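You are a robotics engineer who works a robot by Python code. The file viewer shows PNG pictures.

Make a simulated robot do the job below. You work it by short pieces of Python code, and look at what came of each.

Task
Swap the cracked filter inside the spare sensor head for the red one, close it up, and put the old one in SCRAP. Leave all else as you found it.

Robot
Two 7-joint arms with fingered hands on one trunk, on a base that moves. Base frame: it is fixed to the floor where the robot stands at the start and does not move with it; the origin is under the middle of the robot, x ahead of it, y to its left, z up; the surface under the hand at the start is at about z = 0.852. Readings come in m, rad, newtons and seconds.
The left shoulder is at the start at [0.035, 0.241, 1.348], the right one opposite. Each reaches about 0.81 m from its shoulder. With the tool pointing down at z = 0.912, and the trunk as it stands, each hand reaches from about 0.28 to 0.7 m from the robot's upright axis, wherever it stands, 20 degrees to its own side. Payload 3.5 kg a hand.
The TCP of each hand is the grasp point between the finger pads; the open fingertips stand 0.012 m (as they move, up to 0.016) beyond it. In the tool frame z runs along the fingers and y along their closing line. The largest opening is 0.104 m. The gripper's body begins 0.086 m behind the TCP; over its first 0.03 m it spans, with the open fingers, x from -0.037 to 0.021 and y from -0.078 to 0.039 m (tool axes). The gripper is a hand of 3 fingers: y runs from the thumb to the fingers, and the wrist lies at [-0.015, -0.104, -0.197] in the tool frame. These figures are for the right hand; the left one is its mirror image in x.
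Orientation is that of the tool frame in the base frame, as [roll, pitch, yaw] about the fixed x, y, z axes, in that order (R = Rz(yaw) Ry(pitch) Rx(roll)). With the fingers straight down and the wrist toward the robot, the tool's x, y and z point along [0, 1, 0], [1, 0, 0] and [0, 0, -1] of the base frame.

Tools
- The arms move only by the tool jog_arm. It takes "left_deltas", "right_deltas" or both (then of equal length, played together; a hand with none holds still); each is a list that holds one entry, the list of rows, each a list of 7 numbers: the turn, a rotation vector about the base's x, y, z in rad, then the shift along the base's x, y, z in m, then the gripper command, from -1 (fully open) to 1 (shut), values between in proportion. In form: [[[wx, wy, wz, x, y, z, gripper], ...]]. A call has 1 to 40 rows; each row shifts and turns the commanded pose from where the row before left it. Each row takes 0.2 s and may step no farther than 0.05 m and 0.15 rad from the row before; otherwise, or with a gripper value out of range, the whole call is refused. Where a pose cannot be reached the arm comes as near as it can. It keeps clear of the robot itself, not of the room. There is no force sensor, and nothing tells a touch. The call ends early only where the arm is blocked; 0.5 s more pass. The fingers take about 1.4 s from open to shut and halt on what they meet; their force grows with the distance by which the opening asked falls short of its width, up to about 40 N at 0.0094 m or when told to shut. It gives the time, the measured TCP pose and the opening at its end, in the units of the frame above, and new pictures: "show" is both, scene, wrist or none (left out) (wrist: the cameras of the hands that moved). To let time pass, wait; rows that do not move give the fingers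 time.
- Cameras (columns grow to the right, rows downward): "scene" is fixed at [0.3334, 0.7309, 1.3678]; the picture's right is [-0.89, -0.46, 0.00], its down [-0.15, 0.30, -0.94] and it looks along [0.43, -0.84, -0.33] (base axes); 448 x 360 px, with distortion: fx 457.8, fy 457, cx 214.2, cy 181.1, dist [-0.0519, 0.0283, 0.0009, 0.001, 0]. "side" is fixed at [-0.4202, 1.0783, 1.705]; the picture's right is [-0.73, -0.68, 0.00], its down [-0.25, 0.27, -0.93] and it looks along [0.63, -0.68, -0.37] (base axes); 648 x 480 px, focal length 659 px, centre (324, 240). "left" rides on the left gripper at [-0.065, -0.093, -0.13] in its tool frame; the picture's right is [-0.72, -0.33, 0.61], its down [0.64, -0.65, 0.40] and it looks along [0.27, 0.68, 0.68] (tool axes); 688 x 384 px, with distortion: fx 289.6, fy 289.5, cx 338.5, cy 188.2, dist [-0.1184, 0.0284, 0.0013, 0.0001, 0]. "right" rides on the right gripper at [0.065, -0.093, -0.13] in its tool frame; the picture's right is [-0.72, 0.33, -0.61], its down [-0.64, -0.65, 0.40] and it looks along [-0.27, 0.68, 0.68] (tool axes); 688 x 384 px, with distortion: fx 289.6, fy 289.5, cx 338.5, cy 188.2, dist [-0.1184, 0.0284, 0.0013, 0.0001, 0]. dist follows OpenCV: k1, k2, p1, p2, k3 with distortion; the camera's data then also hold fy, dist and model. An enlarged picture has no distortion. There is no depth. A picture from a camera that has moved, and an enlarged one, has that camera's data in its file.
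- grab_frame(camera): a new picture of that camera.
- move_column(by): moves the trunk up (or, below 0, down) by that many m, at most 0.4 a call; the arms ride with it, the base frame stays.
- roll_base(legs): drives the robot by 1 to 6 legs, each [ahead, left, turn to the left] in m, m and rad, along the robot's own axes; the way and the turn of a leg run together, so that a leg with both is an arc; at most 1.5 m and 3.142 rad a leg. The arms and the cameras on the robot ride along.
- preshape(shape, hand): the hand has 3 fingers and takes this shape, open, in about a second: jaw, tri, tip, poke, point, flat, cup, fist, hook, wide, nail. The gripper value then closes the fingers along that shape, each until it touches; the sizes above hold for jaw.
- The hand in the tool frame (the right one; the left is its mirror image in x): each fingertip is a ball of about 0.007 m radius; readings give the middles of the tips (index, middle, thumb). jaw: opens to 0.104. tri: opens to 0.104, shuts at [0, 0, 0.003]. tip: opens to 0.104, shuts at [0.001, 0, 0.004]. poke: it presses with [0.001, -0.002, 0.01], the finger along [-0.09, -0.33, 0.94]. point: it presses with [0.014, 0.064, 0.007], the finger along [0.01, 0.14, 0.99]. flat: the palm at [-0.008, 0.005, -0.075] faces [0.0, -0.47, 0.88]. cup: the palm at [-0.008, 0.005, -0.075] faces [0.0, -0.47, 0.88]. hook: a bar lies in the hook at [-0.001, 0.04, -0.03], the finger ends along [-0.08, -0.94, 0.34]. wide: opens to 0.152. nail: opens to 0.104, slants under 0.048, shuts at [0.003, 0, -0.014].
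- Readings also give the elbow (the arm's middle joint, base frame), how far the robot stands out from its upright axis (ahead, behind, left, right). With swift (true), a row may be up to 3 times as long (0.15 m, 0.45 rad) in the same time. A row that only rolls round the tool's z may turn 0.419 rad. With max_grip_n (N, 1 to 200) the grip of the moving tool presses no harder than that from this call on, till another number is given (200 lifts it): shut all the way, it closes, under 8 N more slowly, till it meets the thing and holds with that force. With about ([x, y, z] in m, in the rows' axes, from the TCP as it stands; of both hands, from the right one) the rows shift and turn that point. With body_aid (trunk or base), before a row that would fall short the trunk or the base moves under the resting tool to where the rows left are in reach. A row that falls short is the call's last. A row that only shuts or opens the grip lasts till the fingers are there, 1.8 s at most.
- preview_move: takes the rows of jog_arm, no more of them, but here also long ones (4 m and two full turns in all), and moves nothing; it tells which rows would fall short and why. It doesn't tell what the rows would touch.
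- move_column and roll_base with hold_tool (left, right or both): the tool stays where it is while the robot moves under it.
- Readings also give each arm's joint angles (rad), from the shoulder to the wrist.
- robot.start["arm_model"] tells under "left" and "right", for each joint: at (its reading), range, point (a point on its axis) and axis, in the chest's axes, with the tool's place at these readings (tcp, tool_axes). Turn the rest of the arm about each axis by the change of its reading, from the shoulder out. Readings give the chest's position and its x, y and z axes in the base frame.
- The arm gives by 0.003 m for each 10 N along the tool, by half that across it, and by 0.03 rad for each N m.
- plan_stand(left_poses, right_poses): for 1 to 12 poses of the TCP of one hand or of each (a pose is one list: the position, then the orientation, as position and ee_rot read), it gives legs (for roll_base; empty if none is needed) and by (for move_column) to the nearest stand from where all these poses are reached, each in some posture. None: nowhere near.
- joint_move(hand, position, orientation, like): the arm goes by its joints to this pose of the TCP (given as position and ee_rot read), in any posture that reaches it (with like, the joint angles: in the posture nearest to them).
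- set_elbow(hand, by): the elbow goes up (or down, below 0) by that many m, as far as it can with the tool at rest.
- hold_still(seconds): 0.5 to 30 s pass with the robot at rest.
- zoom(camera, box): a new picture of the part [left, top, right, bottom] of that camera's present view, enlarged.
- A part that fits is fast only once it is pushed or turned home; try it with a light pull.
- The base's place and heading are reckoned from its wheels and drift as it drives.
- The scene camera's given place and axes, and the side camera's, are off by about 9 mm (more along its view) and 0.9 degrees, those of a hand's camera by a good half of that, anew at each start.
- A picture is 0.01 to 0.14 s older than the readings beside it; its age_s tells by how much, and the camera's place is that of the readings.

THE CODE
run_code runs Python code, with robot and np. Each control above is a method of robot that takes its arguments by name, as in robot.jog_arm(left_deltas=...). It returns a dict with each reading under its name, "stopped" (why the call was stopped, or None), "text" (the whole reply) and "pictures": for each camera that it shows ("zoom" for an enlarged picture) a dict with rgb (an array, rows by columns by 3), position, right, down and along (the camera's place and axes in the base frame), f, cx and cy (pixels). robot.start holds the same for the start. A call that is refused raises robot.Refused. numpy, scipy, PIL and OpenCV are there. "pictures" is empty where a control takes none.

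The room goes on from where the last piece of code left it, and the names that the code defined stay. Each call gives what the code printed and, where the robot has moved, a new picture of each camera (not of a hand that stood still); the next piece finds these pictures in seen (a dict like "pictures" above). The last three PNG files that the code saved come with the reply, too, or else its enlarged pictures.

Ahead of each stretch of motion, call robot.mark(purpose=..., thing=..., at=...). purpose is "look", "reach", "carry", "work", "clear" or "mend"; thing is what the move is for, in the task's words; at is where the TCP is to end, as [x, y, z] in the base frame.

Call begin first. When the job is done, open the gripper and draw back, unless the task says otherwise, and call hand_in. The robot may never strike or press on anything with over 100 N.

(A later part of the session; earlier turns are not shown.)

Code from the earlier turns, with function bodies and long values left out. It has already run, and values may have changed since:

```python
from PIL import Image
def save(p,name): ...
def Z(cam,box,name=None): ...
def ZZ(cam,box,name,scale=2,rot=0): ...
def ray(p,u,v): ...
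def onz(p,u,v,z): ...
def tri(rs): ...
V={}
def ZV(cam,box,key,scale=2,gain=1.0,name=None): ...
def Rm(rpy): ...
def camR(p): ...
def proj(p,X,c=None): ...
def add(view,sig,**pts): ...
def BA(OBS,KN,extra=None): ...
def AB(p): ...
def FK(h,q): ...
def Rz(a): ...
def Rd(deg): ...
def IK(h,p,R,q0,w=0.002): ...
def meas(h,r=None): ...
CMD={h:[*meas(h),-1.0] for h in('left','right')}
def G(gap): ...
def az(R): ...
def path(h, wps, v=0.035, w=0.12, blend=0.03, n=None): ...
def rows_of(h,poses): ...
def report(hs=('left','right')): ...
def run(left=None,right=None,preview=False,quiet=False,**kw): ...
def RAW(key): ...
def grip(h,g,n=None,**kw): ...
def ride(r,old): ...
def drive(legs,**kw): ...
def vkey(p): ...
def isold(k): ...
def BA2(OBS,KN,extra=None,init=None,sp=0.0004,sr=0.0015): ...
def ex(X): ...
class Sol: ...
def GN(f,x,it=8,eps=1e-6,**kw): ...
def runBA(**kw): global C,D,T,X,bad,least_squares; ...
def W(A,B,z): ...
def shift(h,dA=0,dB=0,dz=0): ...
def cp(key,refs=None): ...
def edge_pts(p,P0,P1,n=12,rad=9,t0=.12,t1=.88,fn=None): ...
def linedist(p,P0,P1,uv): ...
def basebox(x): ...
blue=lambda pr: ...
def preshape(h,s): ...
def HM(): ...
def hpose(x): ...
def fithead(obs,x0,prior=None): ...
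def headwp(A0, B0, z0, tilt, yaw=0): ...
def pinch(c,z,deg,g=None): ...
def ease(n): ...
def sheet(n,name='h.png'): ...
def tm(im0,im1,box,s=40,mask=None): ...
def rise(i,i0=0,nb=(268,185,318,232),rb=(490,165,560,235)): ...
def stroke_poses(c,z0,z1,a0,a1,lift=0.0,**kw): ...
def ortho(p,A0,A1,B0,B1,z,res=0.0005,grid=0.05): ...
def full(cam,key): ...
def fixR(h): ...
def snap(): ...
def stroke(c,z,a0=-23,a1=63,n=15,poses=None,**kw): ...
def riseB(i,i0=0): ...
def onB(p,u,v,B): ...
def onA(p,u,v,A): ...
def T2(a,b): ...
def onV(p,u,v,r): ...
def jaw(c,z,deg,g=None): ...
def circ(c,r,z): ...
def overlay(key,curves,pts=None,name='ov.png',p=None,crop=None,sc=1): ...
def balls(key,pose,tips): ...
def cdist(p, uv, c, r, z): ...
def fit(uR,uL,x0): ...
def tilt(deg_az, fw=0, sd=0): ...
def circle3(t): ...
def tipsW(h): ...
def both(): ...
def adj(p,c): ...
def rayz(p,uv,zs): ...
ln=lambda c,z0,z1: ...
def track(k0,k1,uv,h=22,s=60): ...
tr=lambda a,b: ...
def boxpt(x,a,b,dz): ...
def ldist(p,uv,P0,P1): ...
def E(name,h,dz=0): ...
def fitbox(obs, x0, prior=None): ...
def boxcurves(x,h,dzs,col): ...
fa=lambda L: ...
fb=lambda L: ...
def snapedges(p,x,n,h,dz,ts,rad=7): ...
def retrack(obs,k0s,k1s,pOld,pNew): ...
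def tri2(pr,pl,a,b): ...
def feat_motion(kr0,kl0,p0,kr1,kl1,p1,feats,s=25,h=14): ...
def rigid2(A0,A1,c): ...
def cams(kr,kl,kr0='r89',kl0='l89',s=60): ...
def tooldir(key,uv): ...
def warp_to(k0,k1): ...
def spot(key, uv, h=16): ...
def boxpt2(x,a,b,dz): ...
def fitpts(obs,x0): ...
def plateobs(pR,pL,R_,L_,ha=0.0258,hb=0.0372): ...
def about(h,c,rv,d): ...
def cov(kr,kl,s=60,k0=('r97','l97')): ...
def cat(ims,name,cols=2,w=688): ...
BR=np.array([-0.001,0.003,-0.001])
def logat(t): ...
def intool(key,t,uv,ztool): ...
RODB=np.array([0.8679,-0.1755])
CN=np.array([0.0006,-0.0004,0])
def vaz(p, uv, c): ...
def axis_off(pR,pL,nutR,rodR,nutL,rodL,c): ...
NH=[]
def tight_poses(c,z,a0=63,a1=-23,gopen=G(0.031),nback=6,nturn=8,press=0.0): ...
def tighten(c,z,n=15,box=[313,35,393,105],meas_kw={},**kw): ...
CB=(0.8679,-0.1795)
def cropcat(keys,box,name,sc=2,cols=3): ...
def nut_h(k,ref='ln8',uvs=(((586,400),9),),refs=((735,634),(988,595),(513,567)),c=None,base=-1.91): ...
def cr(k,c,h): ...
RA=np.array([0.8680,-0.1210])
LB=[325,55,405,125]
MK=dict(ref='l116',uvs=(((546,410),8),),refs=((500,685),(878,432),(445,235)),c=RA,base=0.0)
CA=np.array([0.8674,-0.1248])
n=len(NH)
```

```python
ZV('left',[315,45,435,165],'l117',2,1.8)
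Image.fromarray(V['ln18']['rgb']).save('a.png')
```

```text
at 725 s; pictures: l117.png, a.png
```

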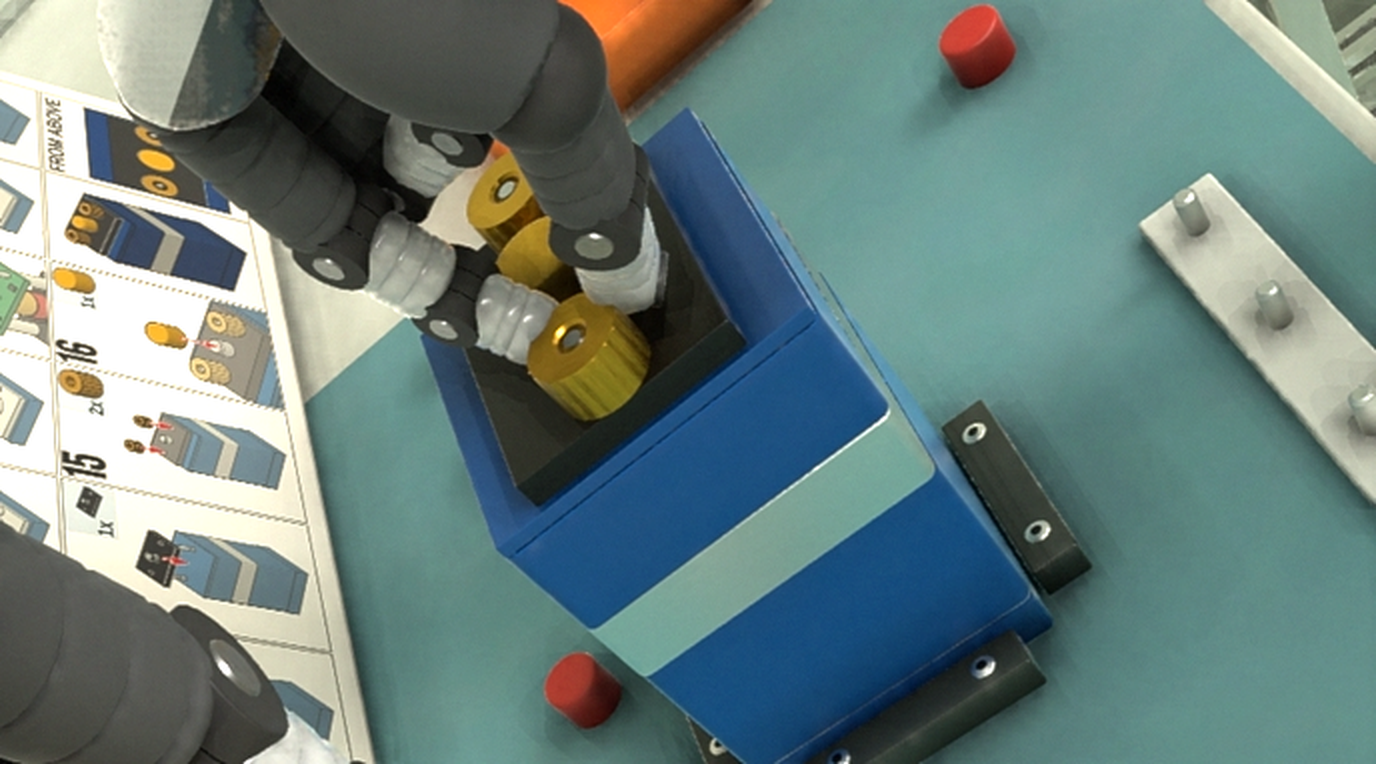

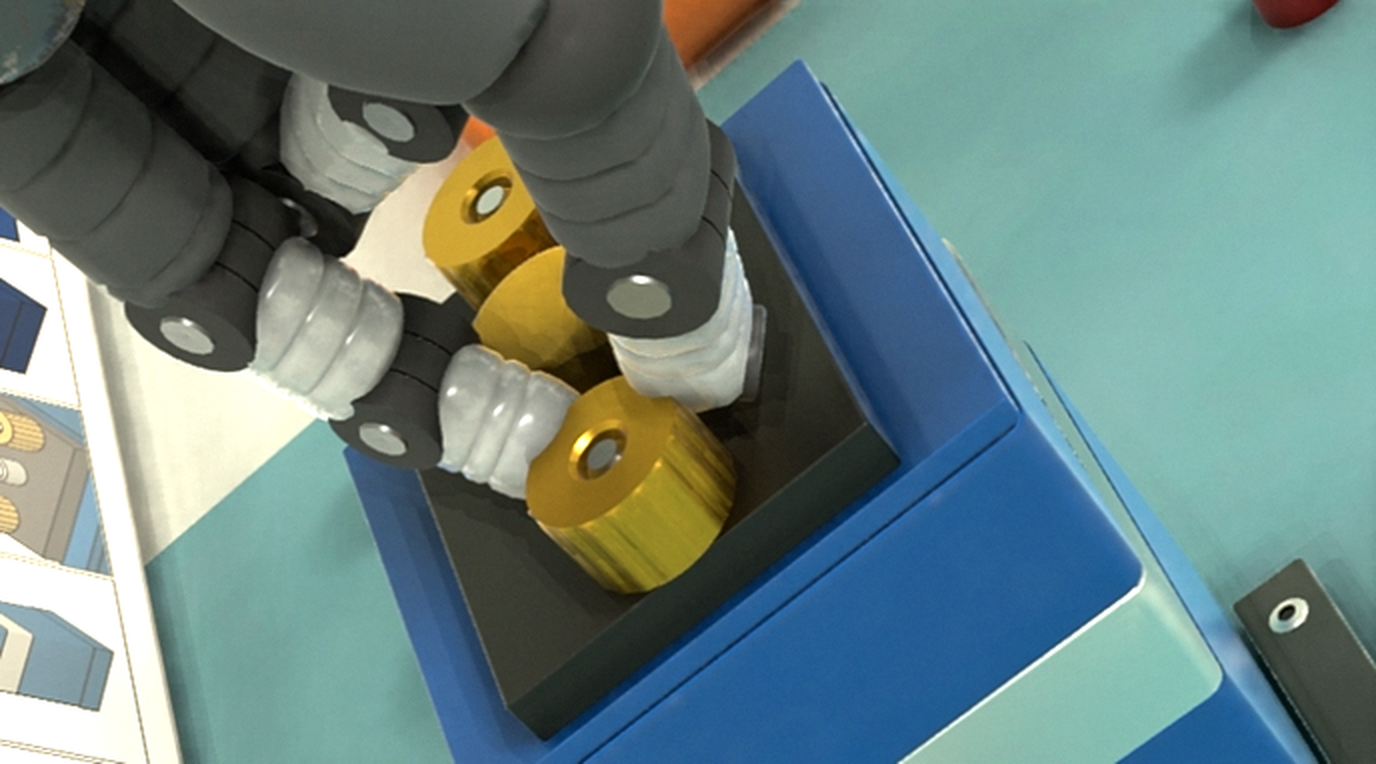

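```python
p,R,g=CMD['right']
robot.mark(purpose='reach',thing='nut of the sensor head',at=W(*RODB,1.018).tolist())
ps=[(p,Rd(-17),1.0),(p,Rd(-13),G(0.02)),(p,Rd(-12),G(0.034))]
sv=list(CMD['right']); CMD['right']=list(ps[-1])
ps+=path('right',[(W(*CA,1.022),Rd(-5),None),(W(*CB,1.022),Rd(58),None),(W(*CB,1.018),Rd(63),None)],v=[0.012,0.02,0.01],w=0.13)
CMD['right']=sv
r=run(right=ps)
ZV('left',[325,55,405,125],'l118',2,1.8); ZV('right',[270,205,400,315],'r118',2,1.6)
```

```text
right pos [0.8766 0.13   1.0181] room [ 0.8682 -0.1777  1.0181] az 63.6 err mm [-0.4  1.8  0.1] mrad [ 2. -3. 10.] gap 0.0359 q [ 0.58  0.65 -0.69  1.94  0.84 -1.24  0.05]
t 728.1 stopped None chest [0.4176, 0.1178, 1.3493]
at 728 s; pictures: scene, right, side, l118.png, r118.png
```

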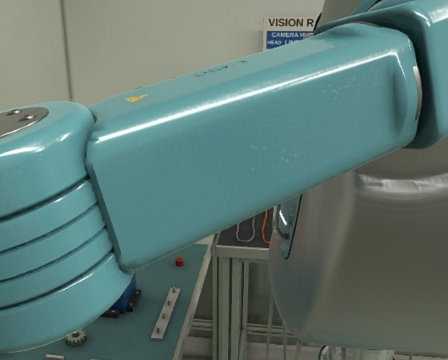

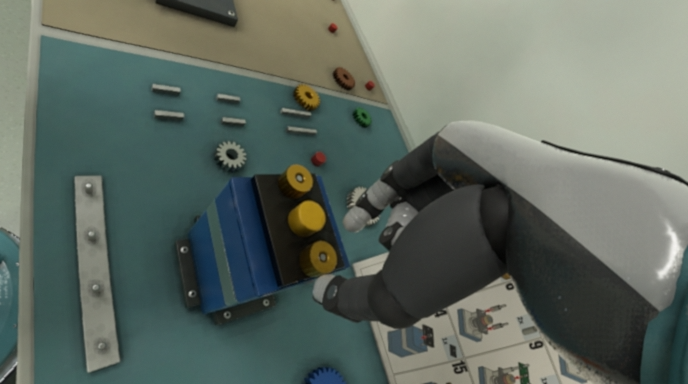

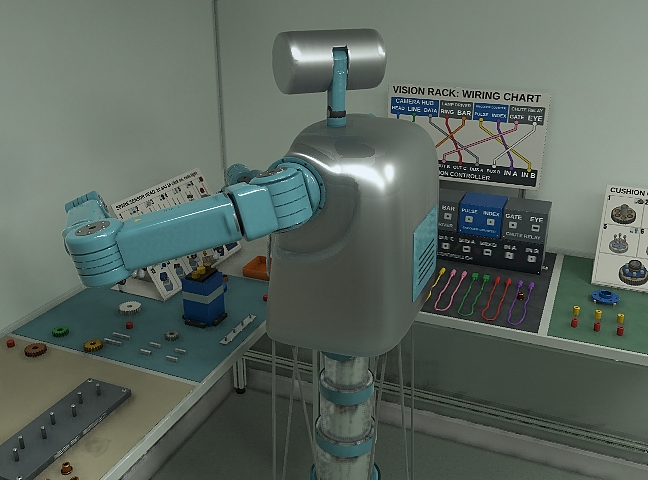

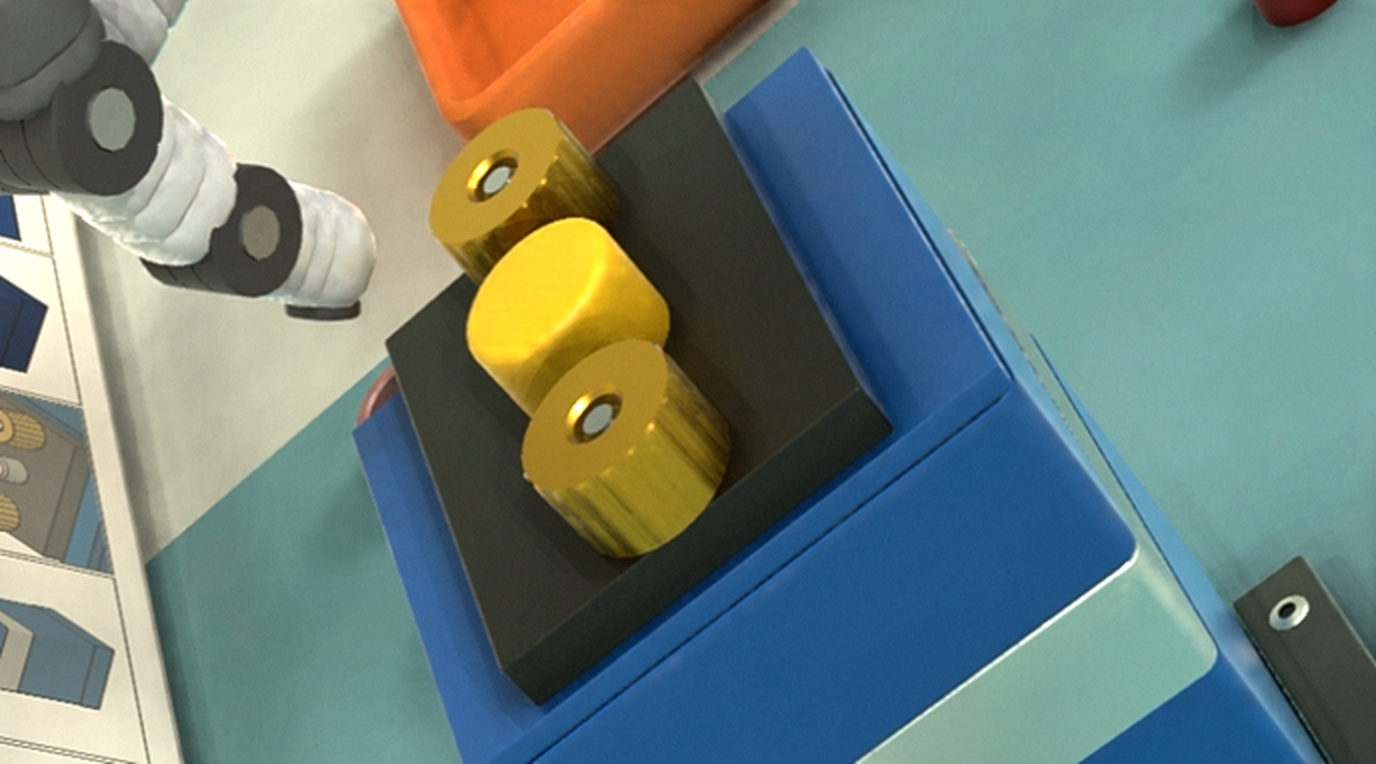

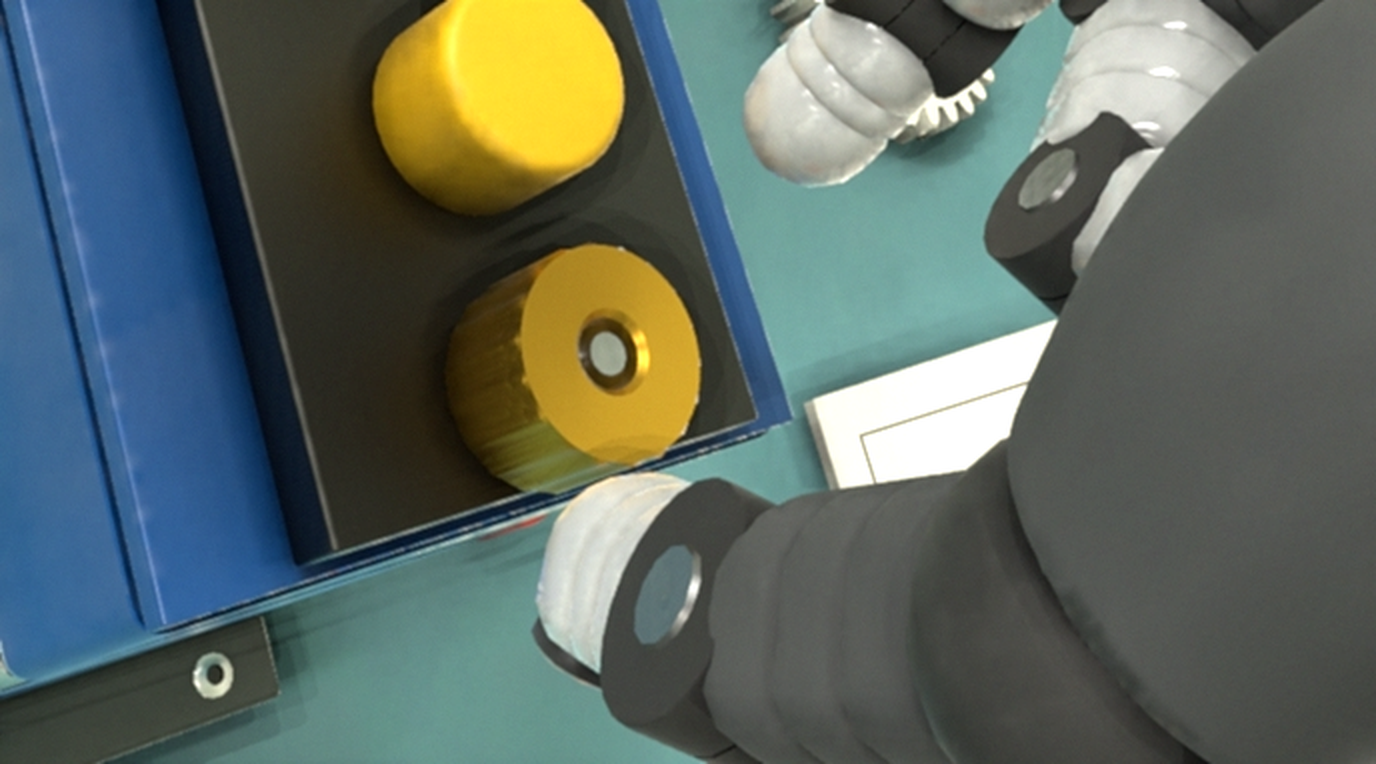

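```python
pR=cp('r118'); pL=cp('l118'); nb=tri2(pR,pL,(613,353),(492,176)); print(nb, AB(onz(pR,613,353,0.9992)))
P,R=meas('right'); b=AB(P-CMD['right'][0]); c=nb[:2]-AB(R@CN)[:2]-0.5*(b[:2]+AB(BR)[:2]); print(c)
q=W(*c,0.9995)
robot.mark(purpose='work',thing='nut of the sensor head',at=W(*nb[:2],0.999).tolist())
ps=path('right',[(q,None,G(0.031))],v=0.009); ps.append((q,Rd(63),1.0)); ps+=[(q,Rd(63-45*t),1.0) for t in ease(6)]
r=run(right=ps,max_grip_n=15); print(r['right_fingertips'])
ZV('left',[325,55,405,125],'l119',2,1.8); ZV('right',[270,205,400,315],'r119',2,1.6)
```

```text
[ 0.8666 -0.177   0.9999] [ 0.8668 -0.1769  0.9992]
[ 0.8671 -0.1797]
right pos [0.8757 0.1271 0.9997] room [ 0.8664 -0.1801  0.9997] az 18.3 err mm [-0.5 -0.6  0.2] mrad [ 4. -6.  5.] gap 0.0143 q [ 0.44  0.43 -0.68  2.04  0.14 -1.58  0.8 ]
t 731.9 stopped None chest [0.4183, 0.1165, 1.3491]
[[0.0003, 0.0132, 0.0037], [-0.0072, -0.0016, -0.0594], [-0.001, -0.0139, 0.0021]]
at 732 s; pictures: scene, right, side, l119.png, r119.png
```

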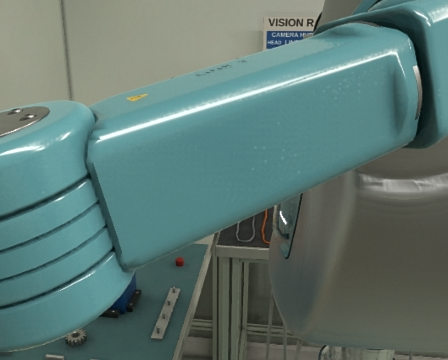

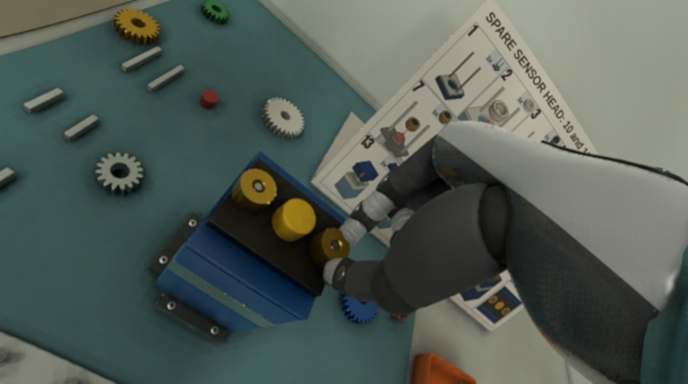

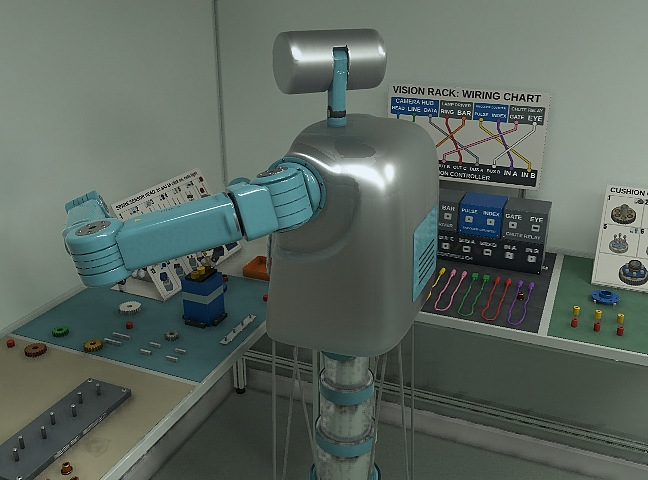

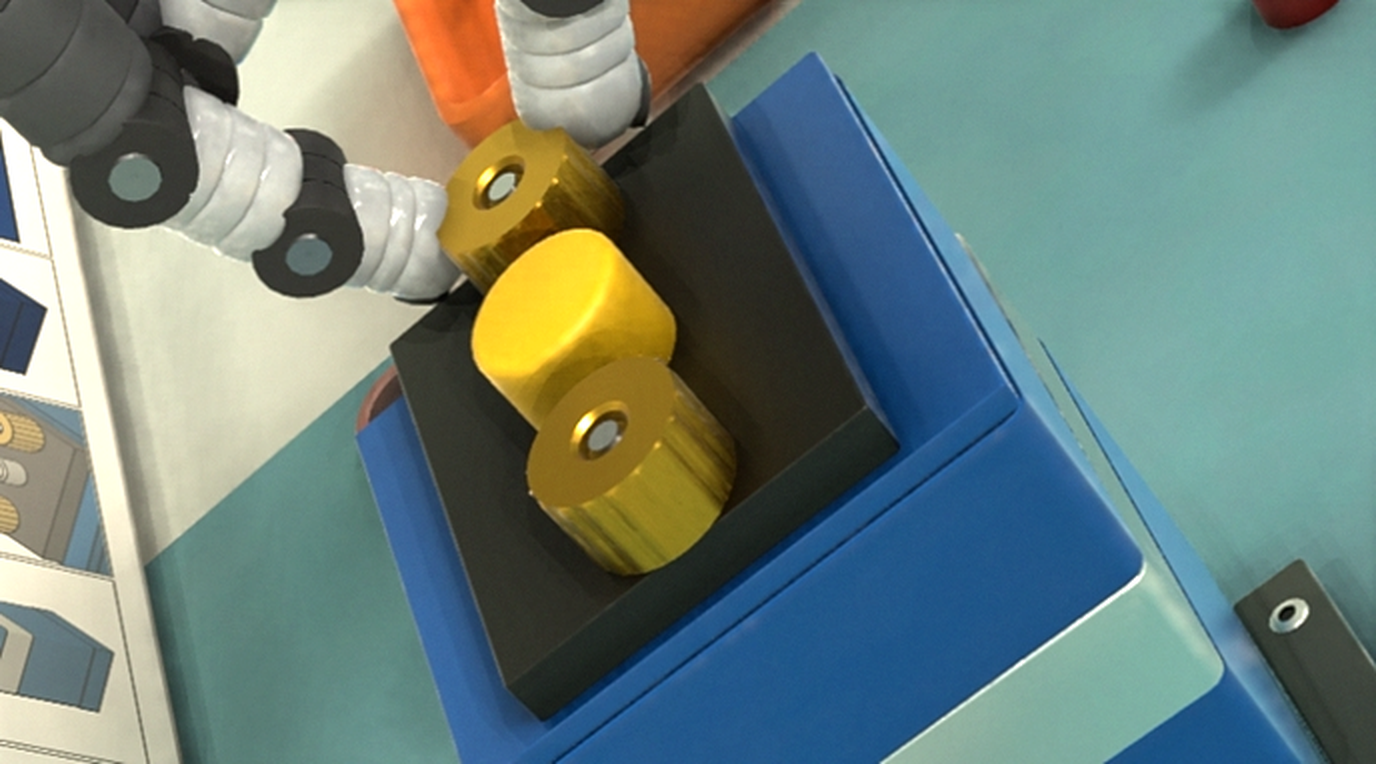

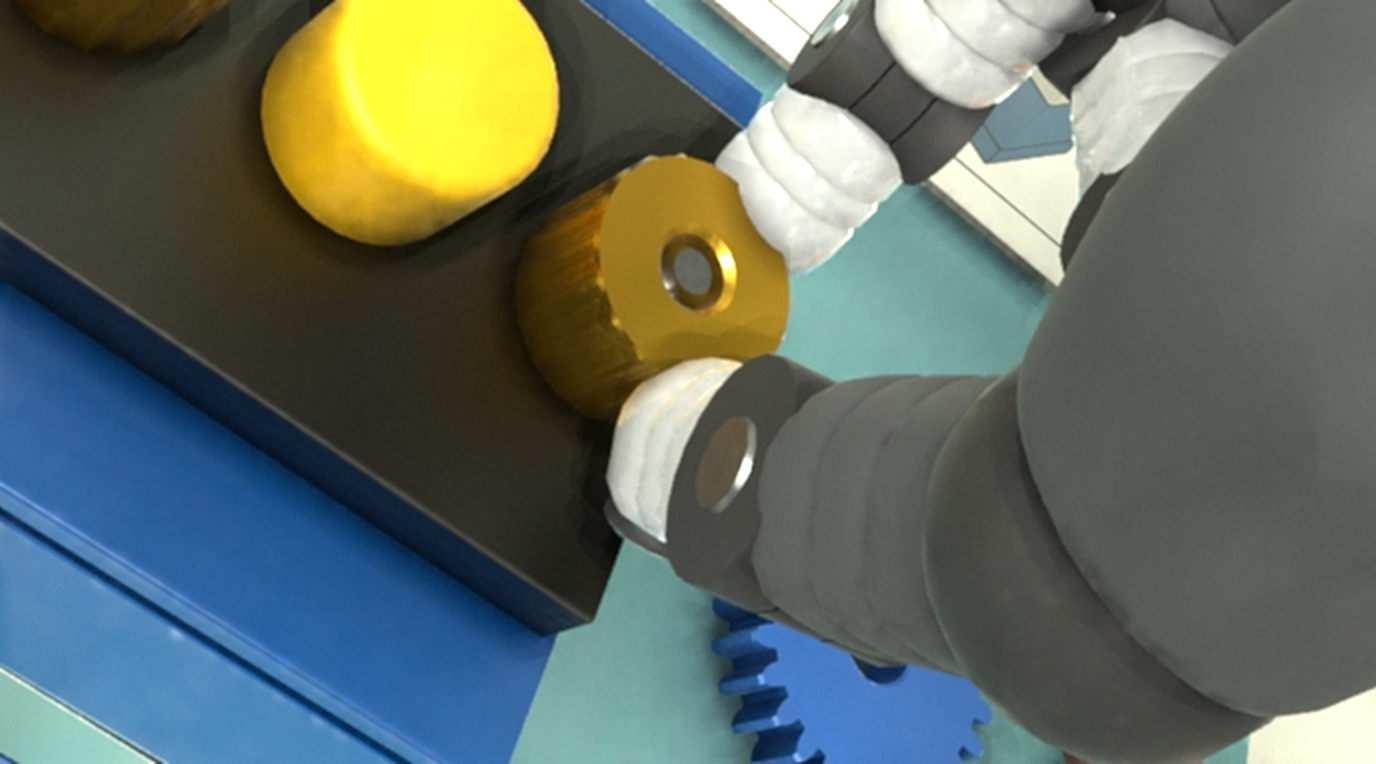

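```python
a=track('l118','l119',(492,176),h=22,s=25); print(a)
cat([cr('l111',(525,190),105),cr('l118',(520,188),105),cr('l119',(a[0]+28,a[1]+12),105)],'a.png',cols=3,w=460)
cat([cr('l111',(498,179),30),cr('l118',(492,176),30),cr('l119',a,30),cr('r17',(772,380),55),cr('r118',(613,353),54),cr('r119',(697,271),60)],'b.png',cols=3,w=460)
```

```text
(np.float32(497.95142), np.float32(182.14966))
at 732 s; pictures: a.png, b.png
```

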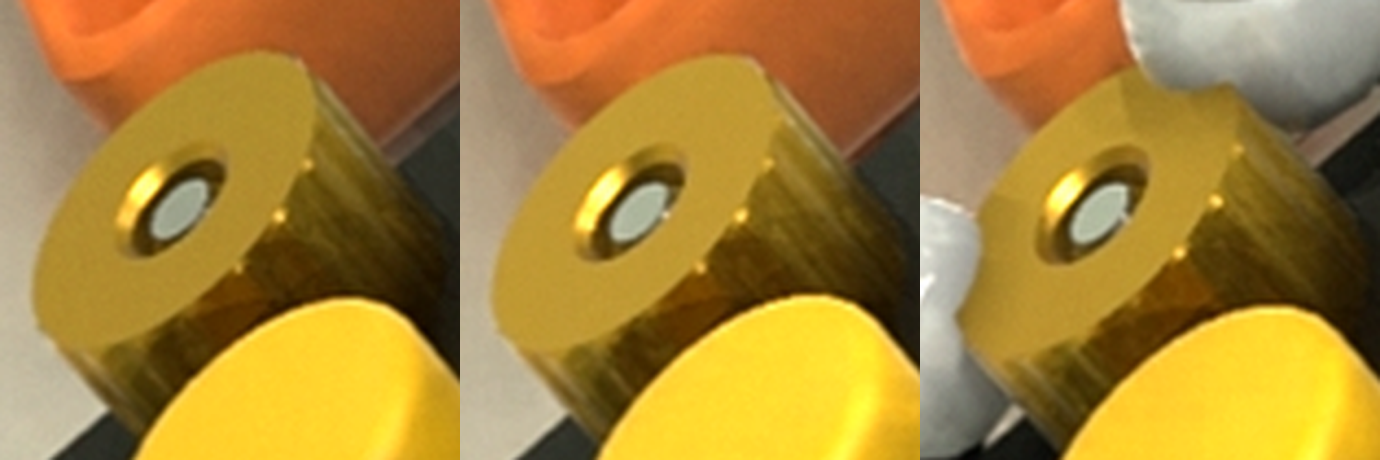

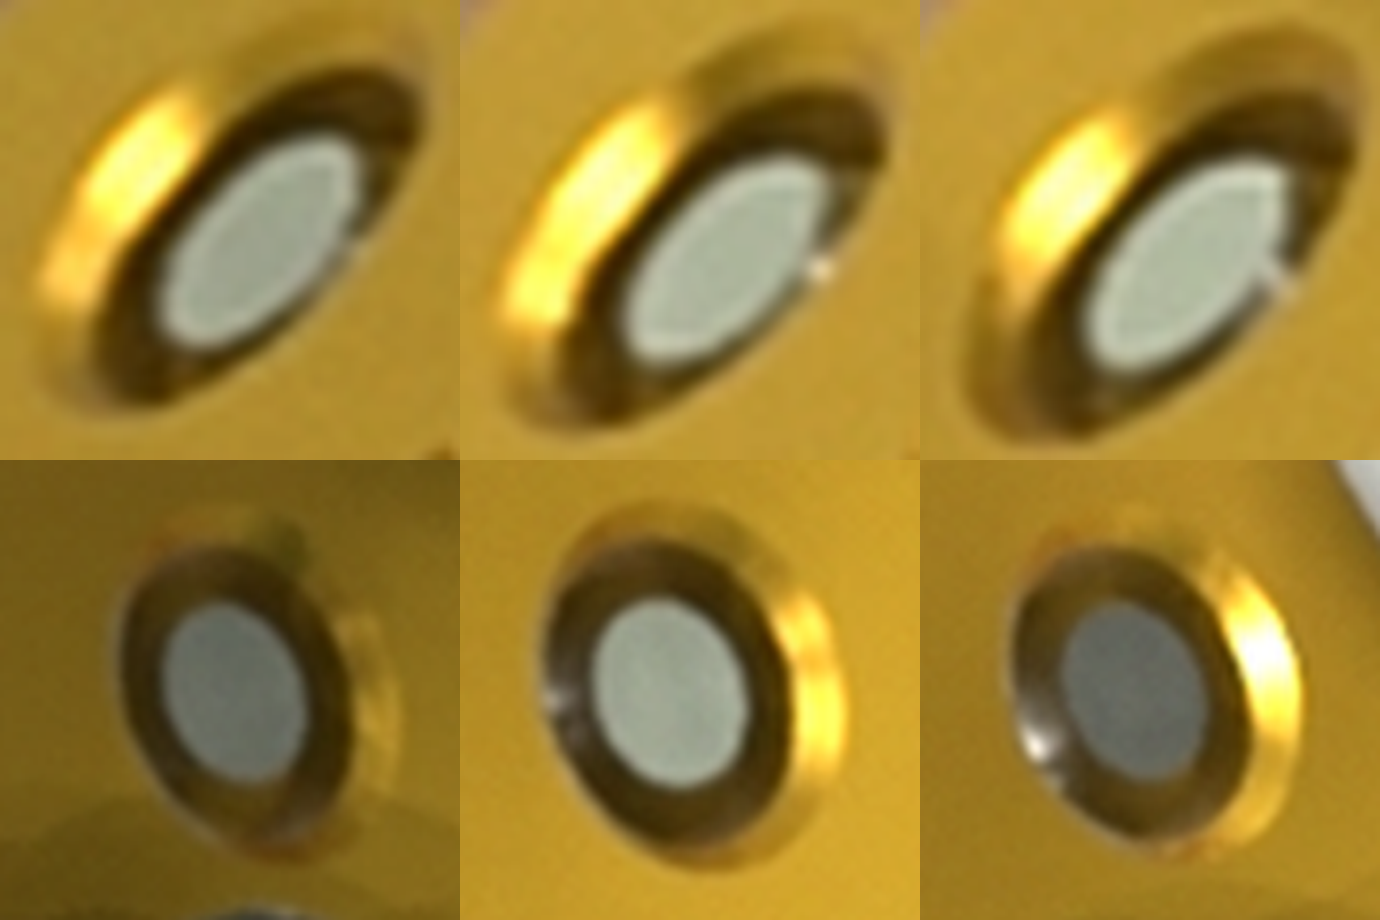

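```python
q=CMD['right'][0]
r=run(right=[(q,Rd(18-15*t),1.0) for t in ease(3)]); print(r['right_fingertips'])
ZV('left',[325,55,405,125],'l120',2,1.8,name='/tmp/x.png'); ZV('right',[270,205,400,315],'r120',2,1.6)
b=track('l118','l120',(492,176),h=22,s=25); print(b)
cat([cr('l118',(520,188),105),cr('l119',(a[0]+28,a[1]+12),105),cr('l120',(b[0]+28,b[1]+12),105)],'a.png',cols=3,w=460)
```

```text
right pos [0.8751 0.1278 1.0006] room [ 0.866  -0.1792  1.0006] az 3.3 err mm [-1.1  0.1  1.1] mrad [-1.  1.  5.] gap 0.0012 q [ 0.45  0.33 -0.7   2.   -0.02 -1.74  0.98]
t 733.0 stopped None chest [0.4185, 0.1169, 1.3495]
[[0.0004, 0.0072, 0.0042], [-0.0092, -0.004, -0.0482], [-0.0021, -0.0089, 0.0026]]
(np.float32(486.02057), 201)
at 733 s; pictures: scene, right, side, x.png, r120.png, a.png
```

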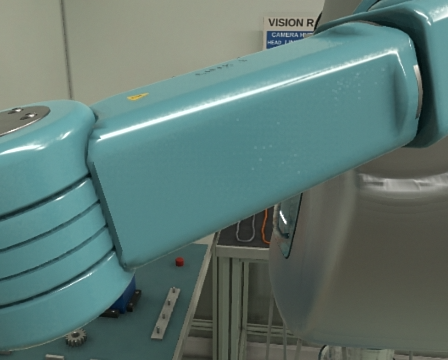

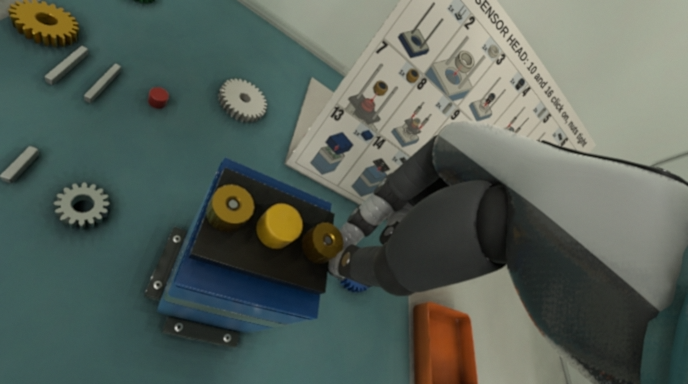

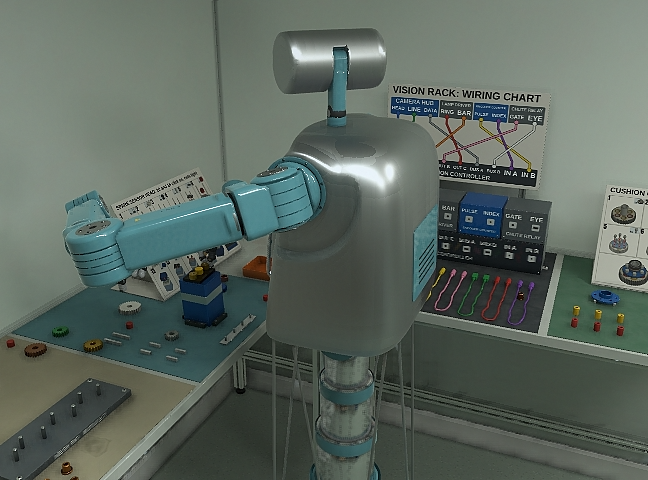

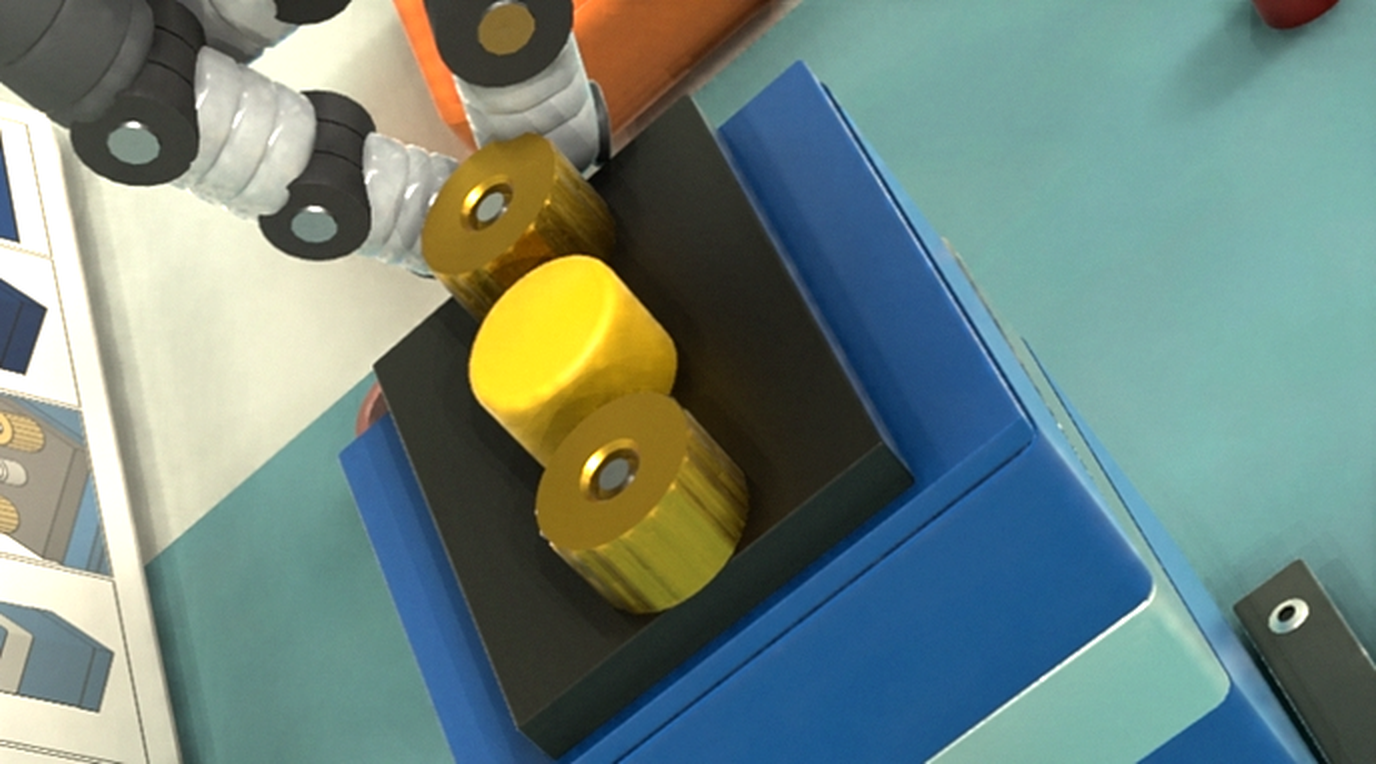

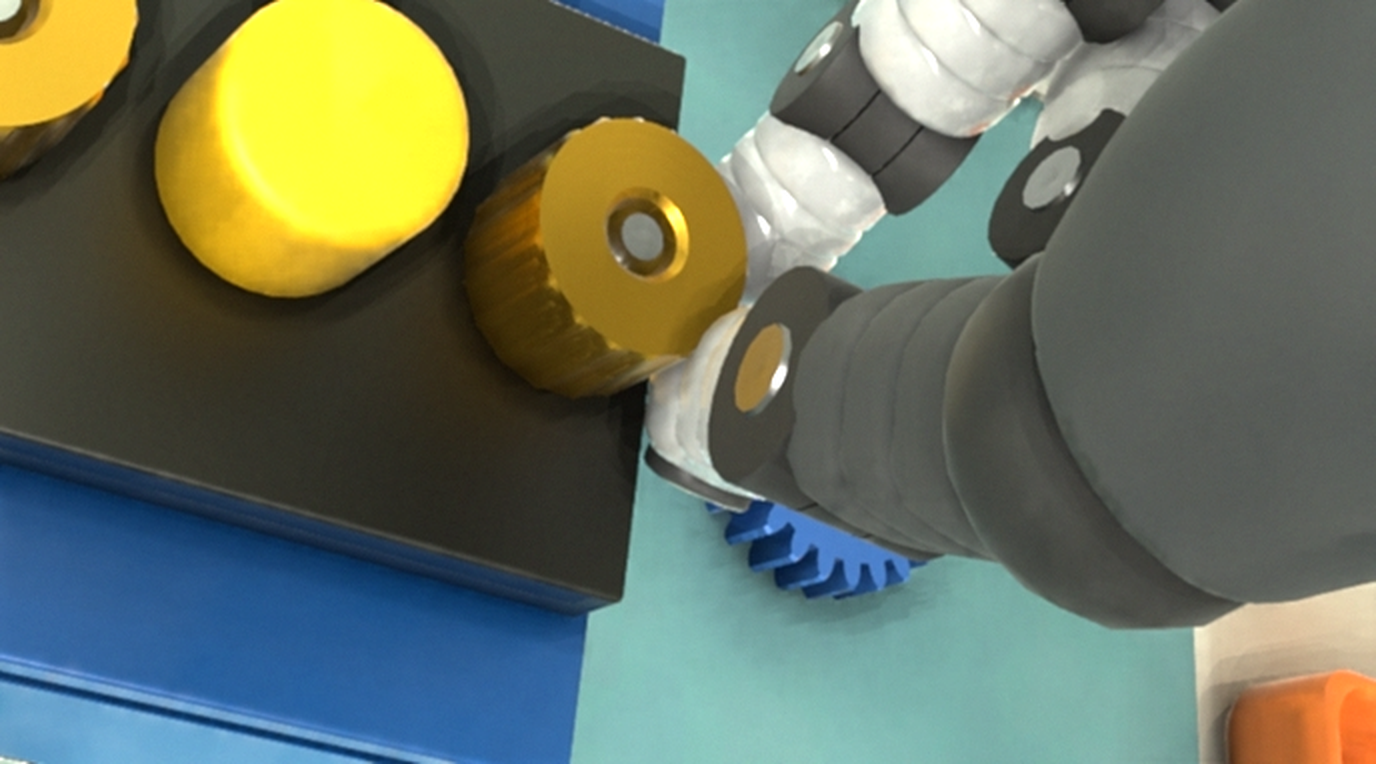

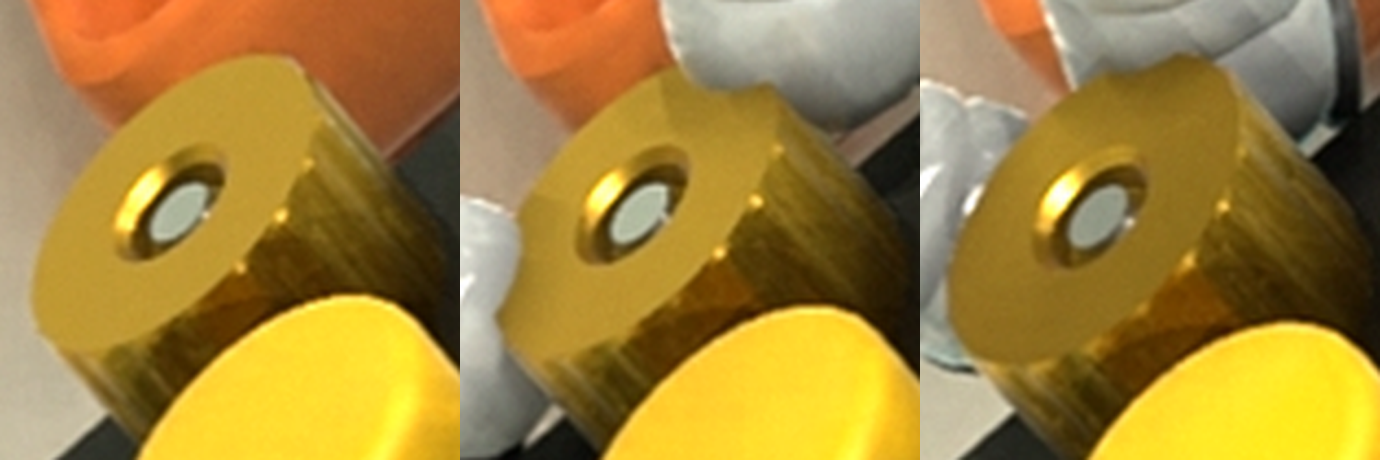

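```python
robot.mark(purpose='clear',thing='nut of the sensor head',at=W(0.866,-0.22,1.04).tolist())
r=run(right=path('right',[(shift('right',-0.001,-0.013,0),None,None),(shift('right',0.0,-0.022,0.012),None,None),(shift('right',0.012,-0.07,0.04),Rd(10),None)],v=[0.0025,0.008,0.025]))
ZV('left',[315,45,435,165],'l121',2,1.8); ZV('left',[325,55,405,125],'l121z',2,1.8)
```

```text
right pos [0.9114 0.0687 1.039 ] room [ 0.8799 -0.2472  1.039 ] az 10.5 err mm [-0.   2.6 -0.5] mrad [1. 1. 9.] gap 0.0 q [ 0.46  0.52 -0.51  2.09  0.24 -1.68  0.79]
t 735.8 stopped None chest [0.4178, 0.1169, 1.349]
at 736 s; pictures: scene, right, side, l121.png, l121z.png
```

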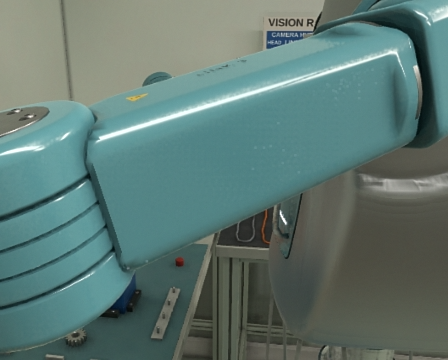

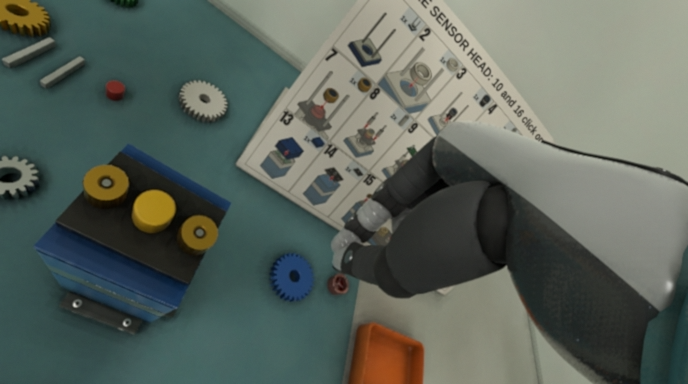

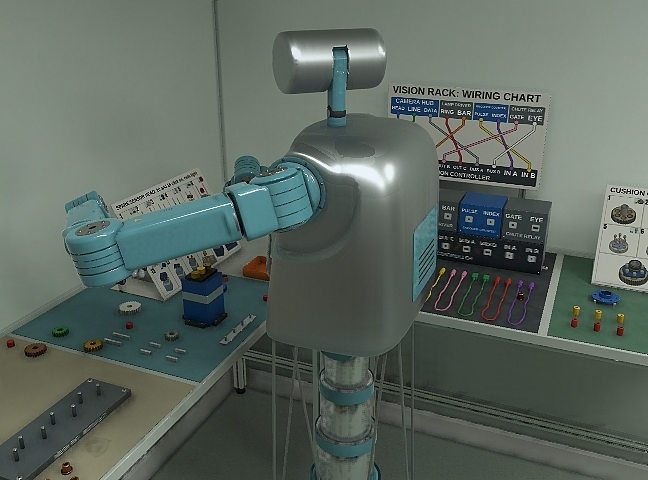

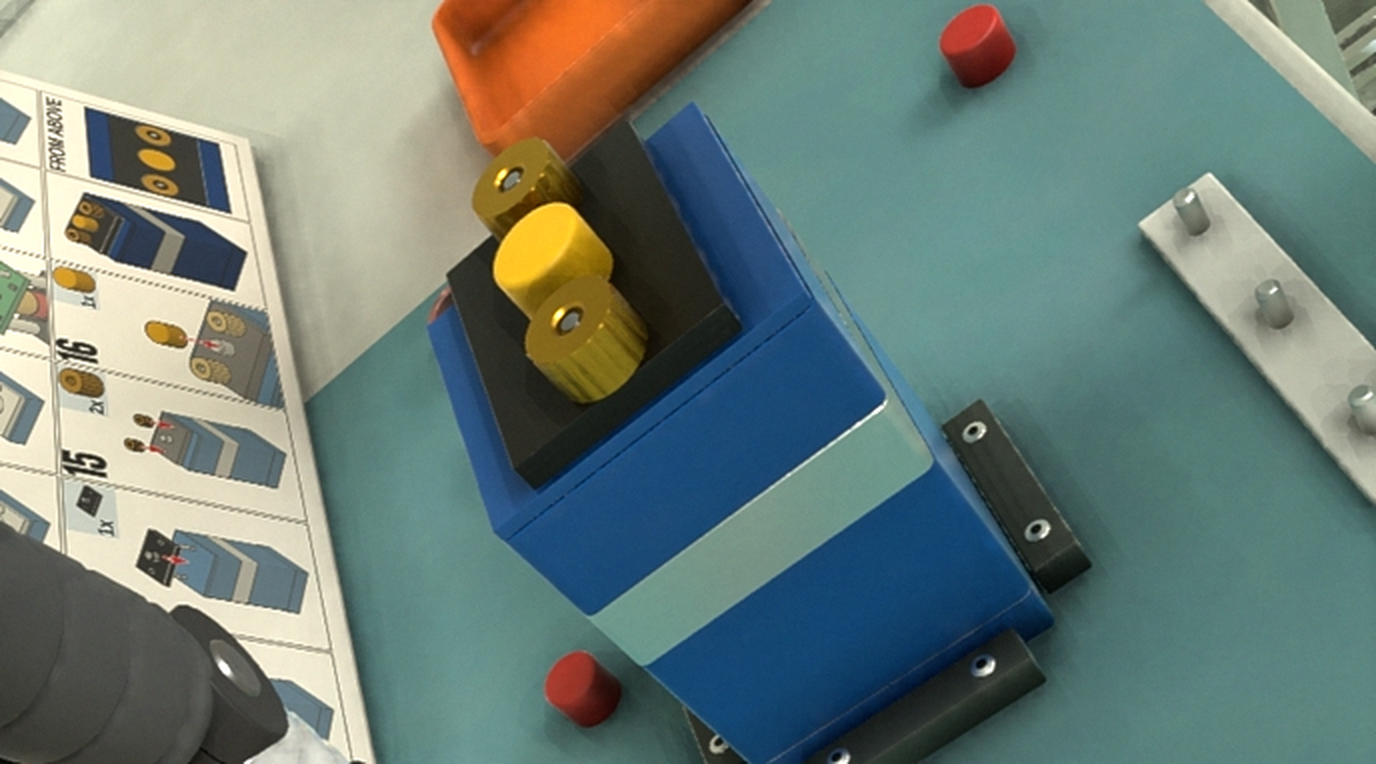

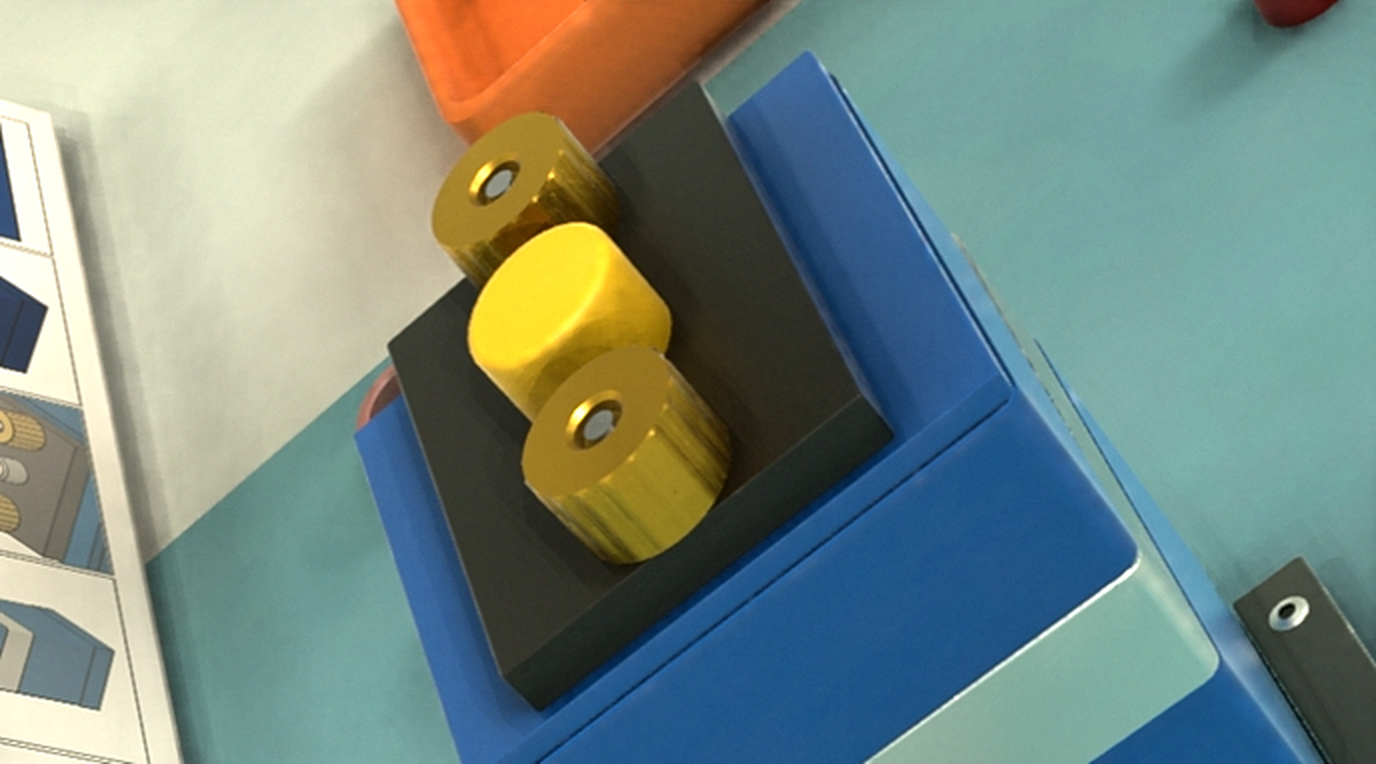

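```python
from scipy.ndimage import map_coordinates, gaussian_filter
def ringfit(key,uv,z,r0,s=5,it=3,n=90,fixr=False,p=None):
    p=p or cp(key); im=gaussian_filter(np.asarray(V[key]['rgb']).astype(float),(1.2,1.2,0)); c=AB(onz(p,*uv,z))[:2]; r=r0
    for k in range(it):
        th=np.linspace(0,2*np.pi,n,endpoint=False); P=np.array([proj(p,W(c[0]+r*np.cos(t),c[1]+r*np.sin(t),z)) for t in th])
        T_=np.roll(P,-1,0)-np.roll(P,1,0); N=np.c_[T_[:,1],-T_[:,0]]; N/=np.linalg.norm(N,axis=1)[:,None]
        ts=np.arange(-s,s+.01,.25); E_=[];w=[]
        for a,nn in zip(P,N):
            q=a+ts[:,None]*nn; v=np.array([map_coordinates(im[:,:,j],[q[:,1]-.5,q[:,0]-.5],order=3,prefilter=False) for j in range(3)])
            g=np.linalg.norm(np.gradient(v,axis=1),axis=0); i=g.argmax()
            if 0<i<len(ts)-1: E_.append(q[i])
        E_=np.array(E_); Q=np.array([AB(onz(p,*e,z))[:2] for e in E_]); ww=np.ones(len(Q))
        for _ in range(15):
            d=Q-c; L=np.linalg.norm(d,axis=1); J=np.c_[d/L[:,None],np.ones(len(Q))]; e=L-r; ww=1/(1+(e/0.00008)**2)
            if fixr: J=J[:,:2]
            dx=np.linalg.lstsq(J*np.sqrt(ww)[:,None],e*np.sqrt(ww),rcond=None)[0]; c=c+dx[:2]; r=r+(0 if fixr else dx[2])
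    return c,r,(np.abs(e)<0.00015).sum()
def depth(key,uvn,uvr,z=0.999):
    p=cp(key); cn,rn,n1=ringfit(key,uvn,z,0.01,p=p,s=7); cr_,rr,n2=ringfit(key,uvr,z,0.0019,p=p,n=40)
    o=AB(np.array(p['position'])); v=cn-o[:2]; L=np.linalg.norm(v); v/=L; d=cr_-cn
    print(key,'nut',cn.round(4),'r %.2f'%(rn*1e3),n1,'rod r %.2f'%(rr*1e3),n2,'depth mm %.2f'%(-(d@v)*(o[2]-z)/L*1e3),'side %.2f'%(np.cross(v,d)*1e3))
ZV('right',[75,155,135,215],'r122a',2,1.8); ZV('right',[170,205,230,265],'r122b',2,1.8)
depth('r17',(771,380),(772,380)); depth('r18',(778,384),(771,383)); depth('r15',(752,236),(751,239)); depth('r16',(787,378),(788,378))
depth('rnB16',(737,311),(731,314));depth('rnB17',(731,317),(725,320)); depth('r118',(612,354),(608,353)); depth('r120',(647,235),(642,236)); depth('rn17',(731,304),(726,307)); depth('rn18',(670,293),(666,297))
```

```text
r17 nut [ 0.8667 -0.1205] r 10.14 47 rod r 2.02 40 depth mm 0.87 side -0.02
r18 nut [ 0.8669 -0.1206] r 10.21 48 rod r 2.01 39 depth mm 1.04 side 0.07
r15 nut [ 0.8534 -0.1221] r 10.07 13 rod r 2.80 16 depth mm 0.47 side -1.82
r16 nut [ 0.8672 -0.1205] r 10.30 80 rod r 2.07 36 depth mm 0.86 side 0.02
rnB16 nut [ 0.8672 -0.176 ] r 10.11 44 rod r 2.01 40 depth mm 0.77 side -0.01
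rnB17 nut [ 0.8669 -0.176 ] r 10.11 49 rod r 2.01 40 depth mm 0.62 side -0.01
r118 nut [ 0.867  -0.1768] r 10.15 70 rod r 2.02 40 depth mm 0.80 side 0.01
r120 nut [ 0.8682 -0.1681] r 10.78 44 rod r 2.11 40 depth mm 0.50 side 0.13
rn17 nut [ 0.8666 -0.1195] r 10.05 50 rod r 2.00 40 depth mm 0.74 side 0.05
rn18 nut [ 0.8677 -0.1149] r 10.18 42 rod r 2.03 40 depth mm 0.51 side -0.09
at 736 s; pictures: r122a.png, r122b.png
```

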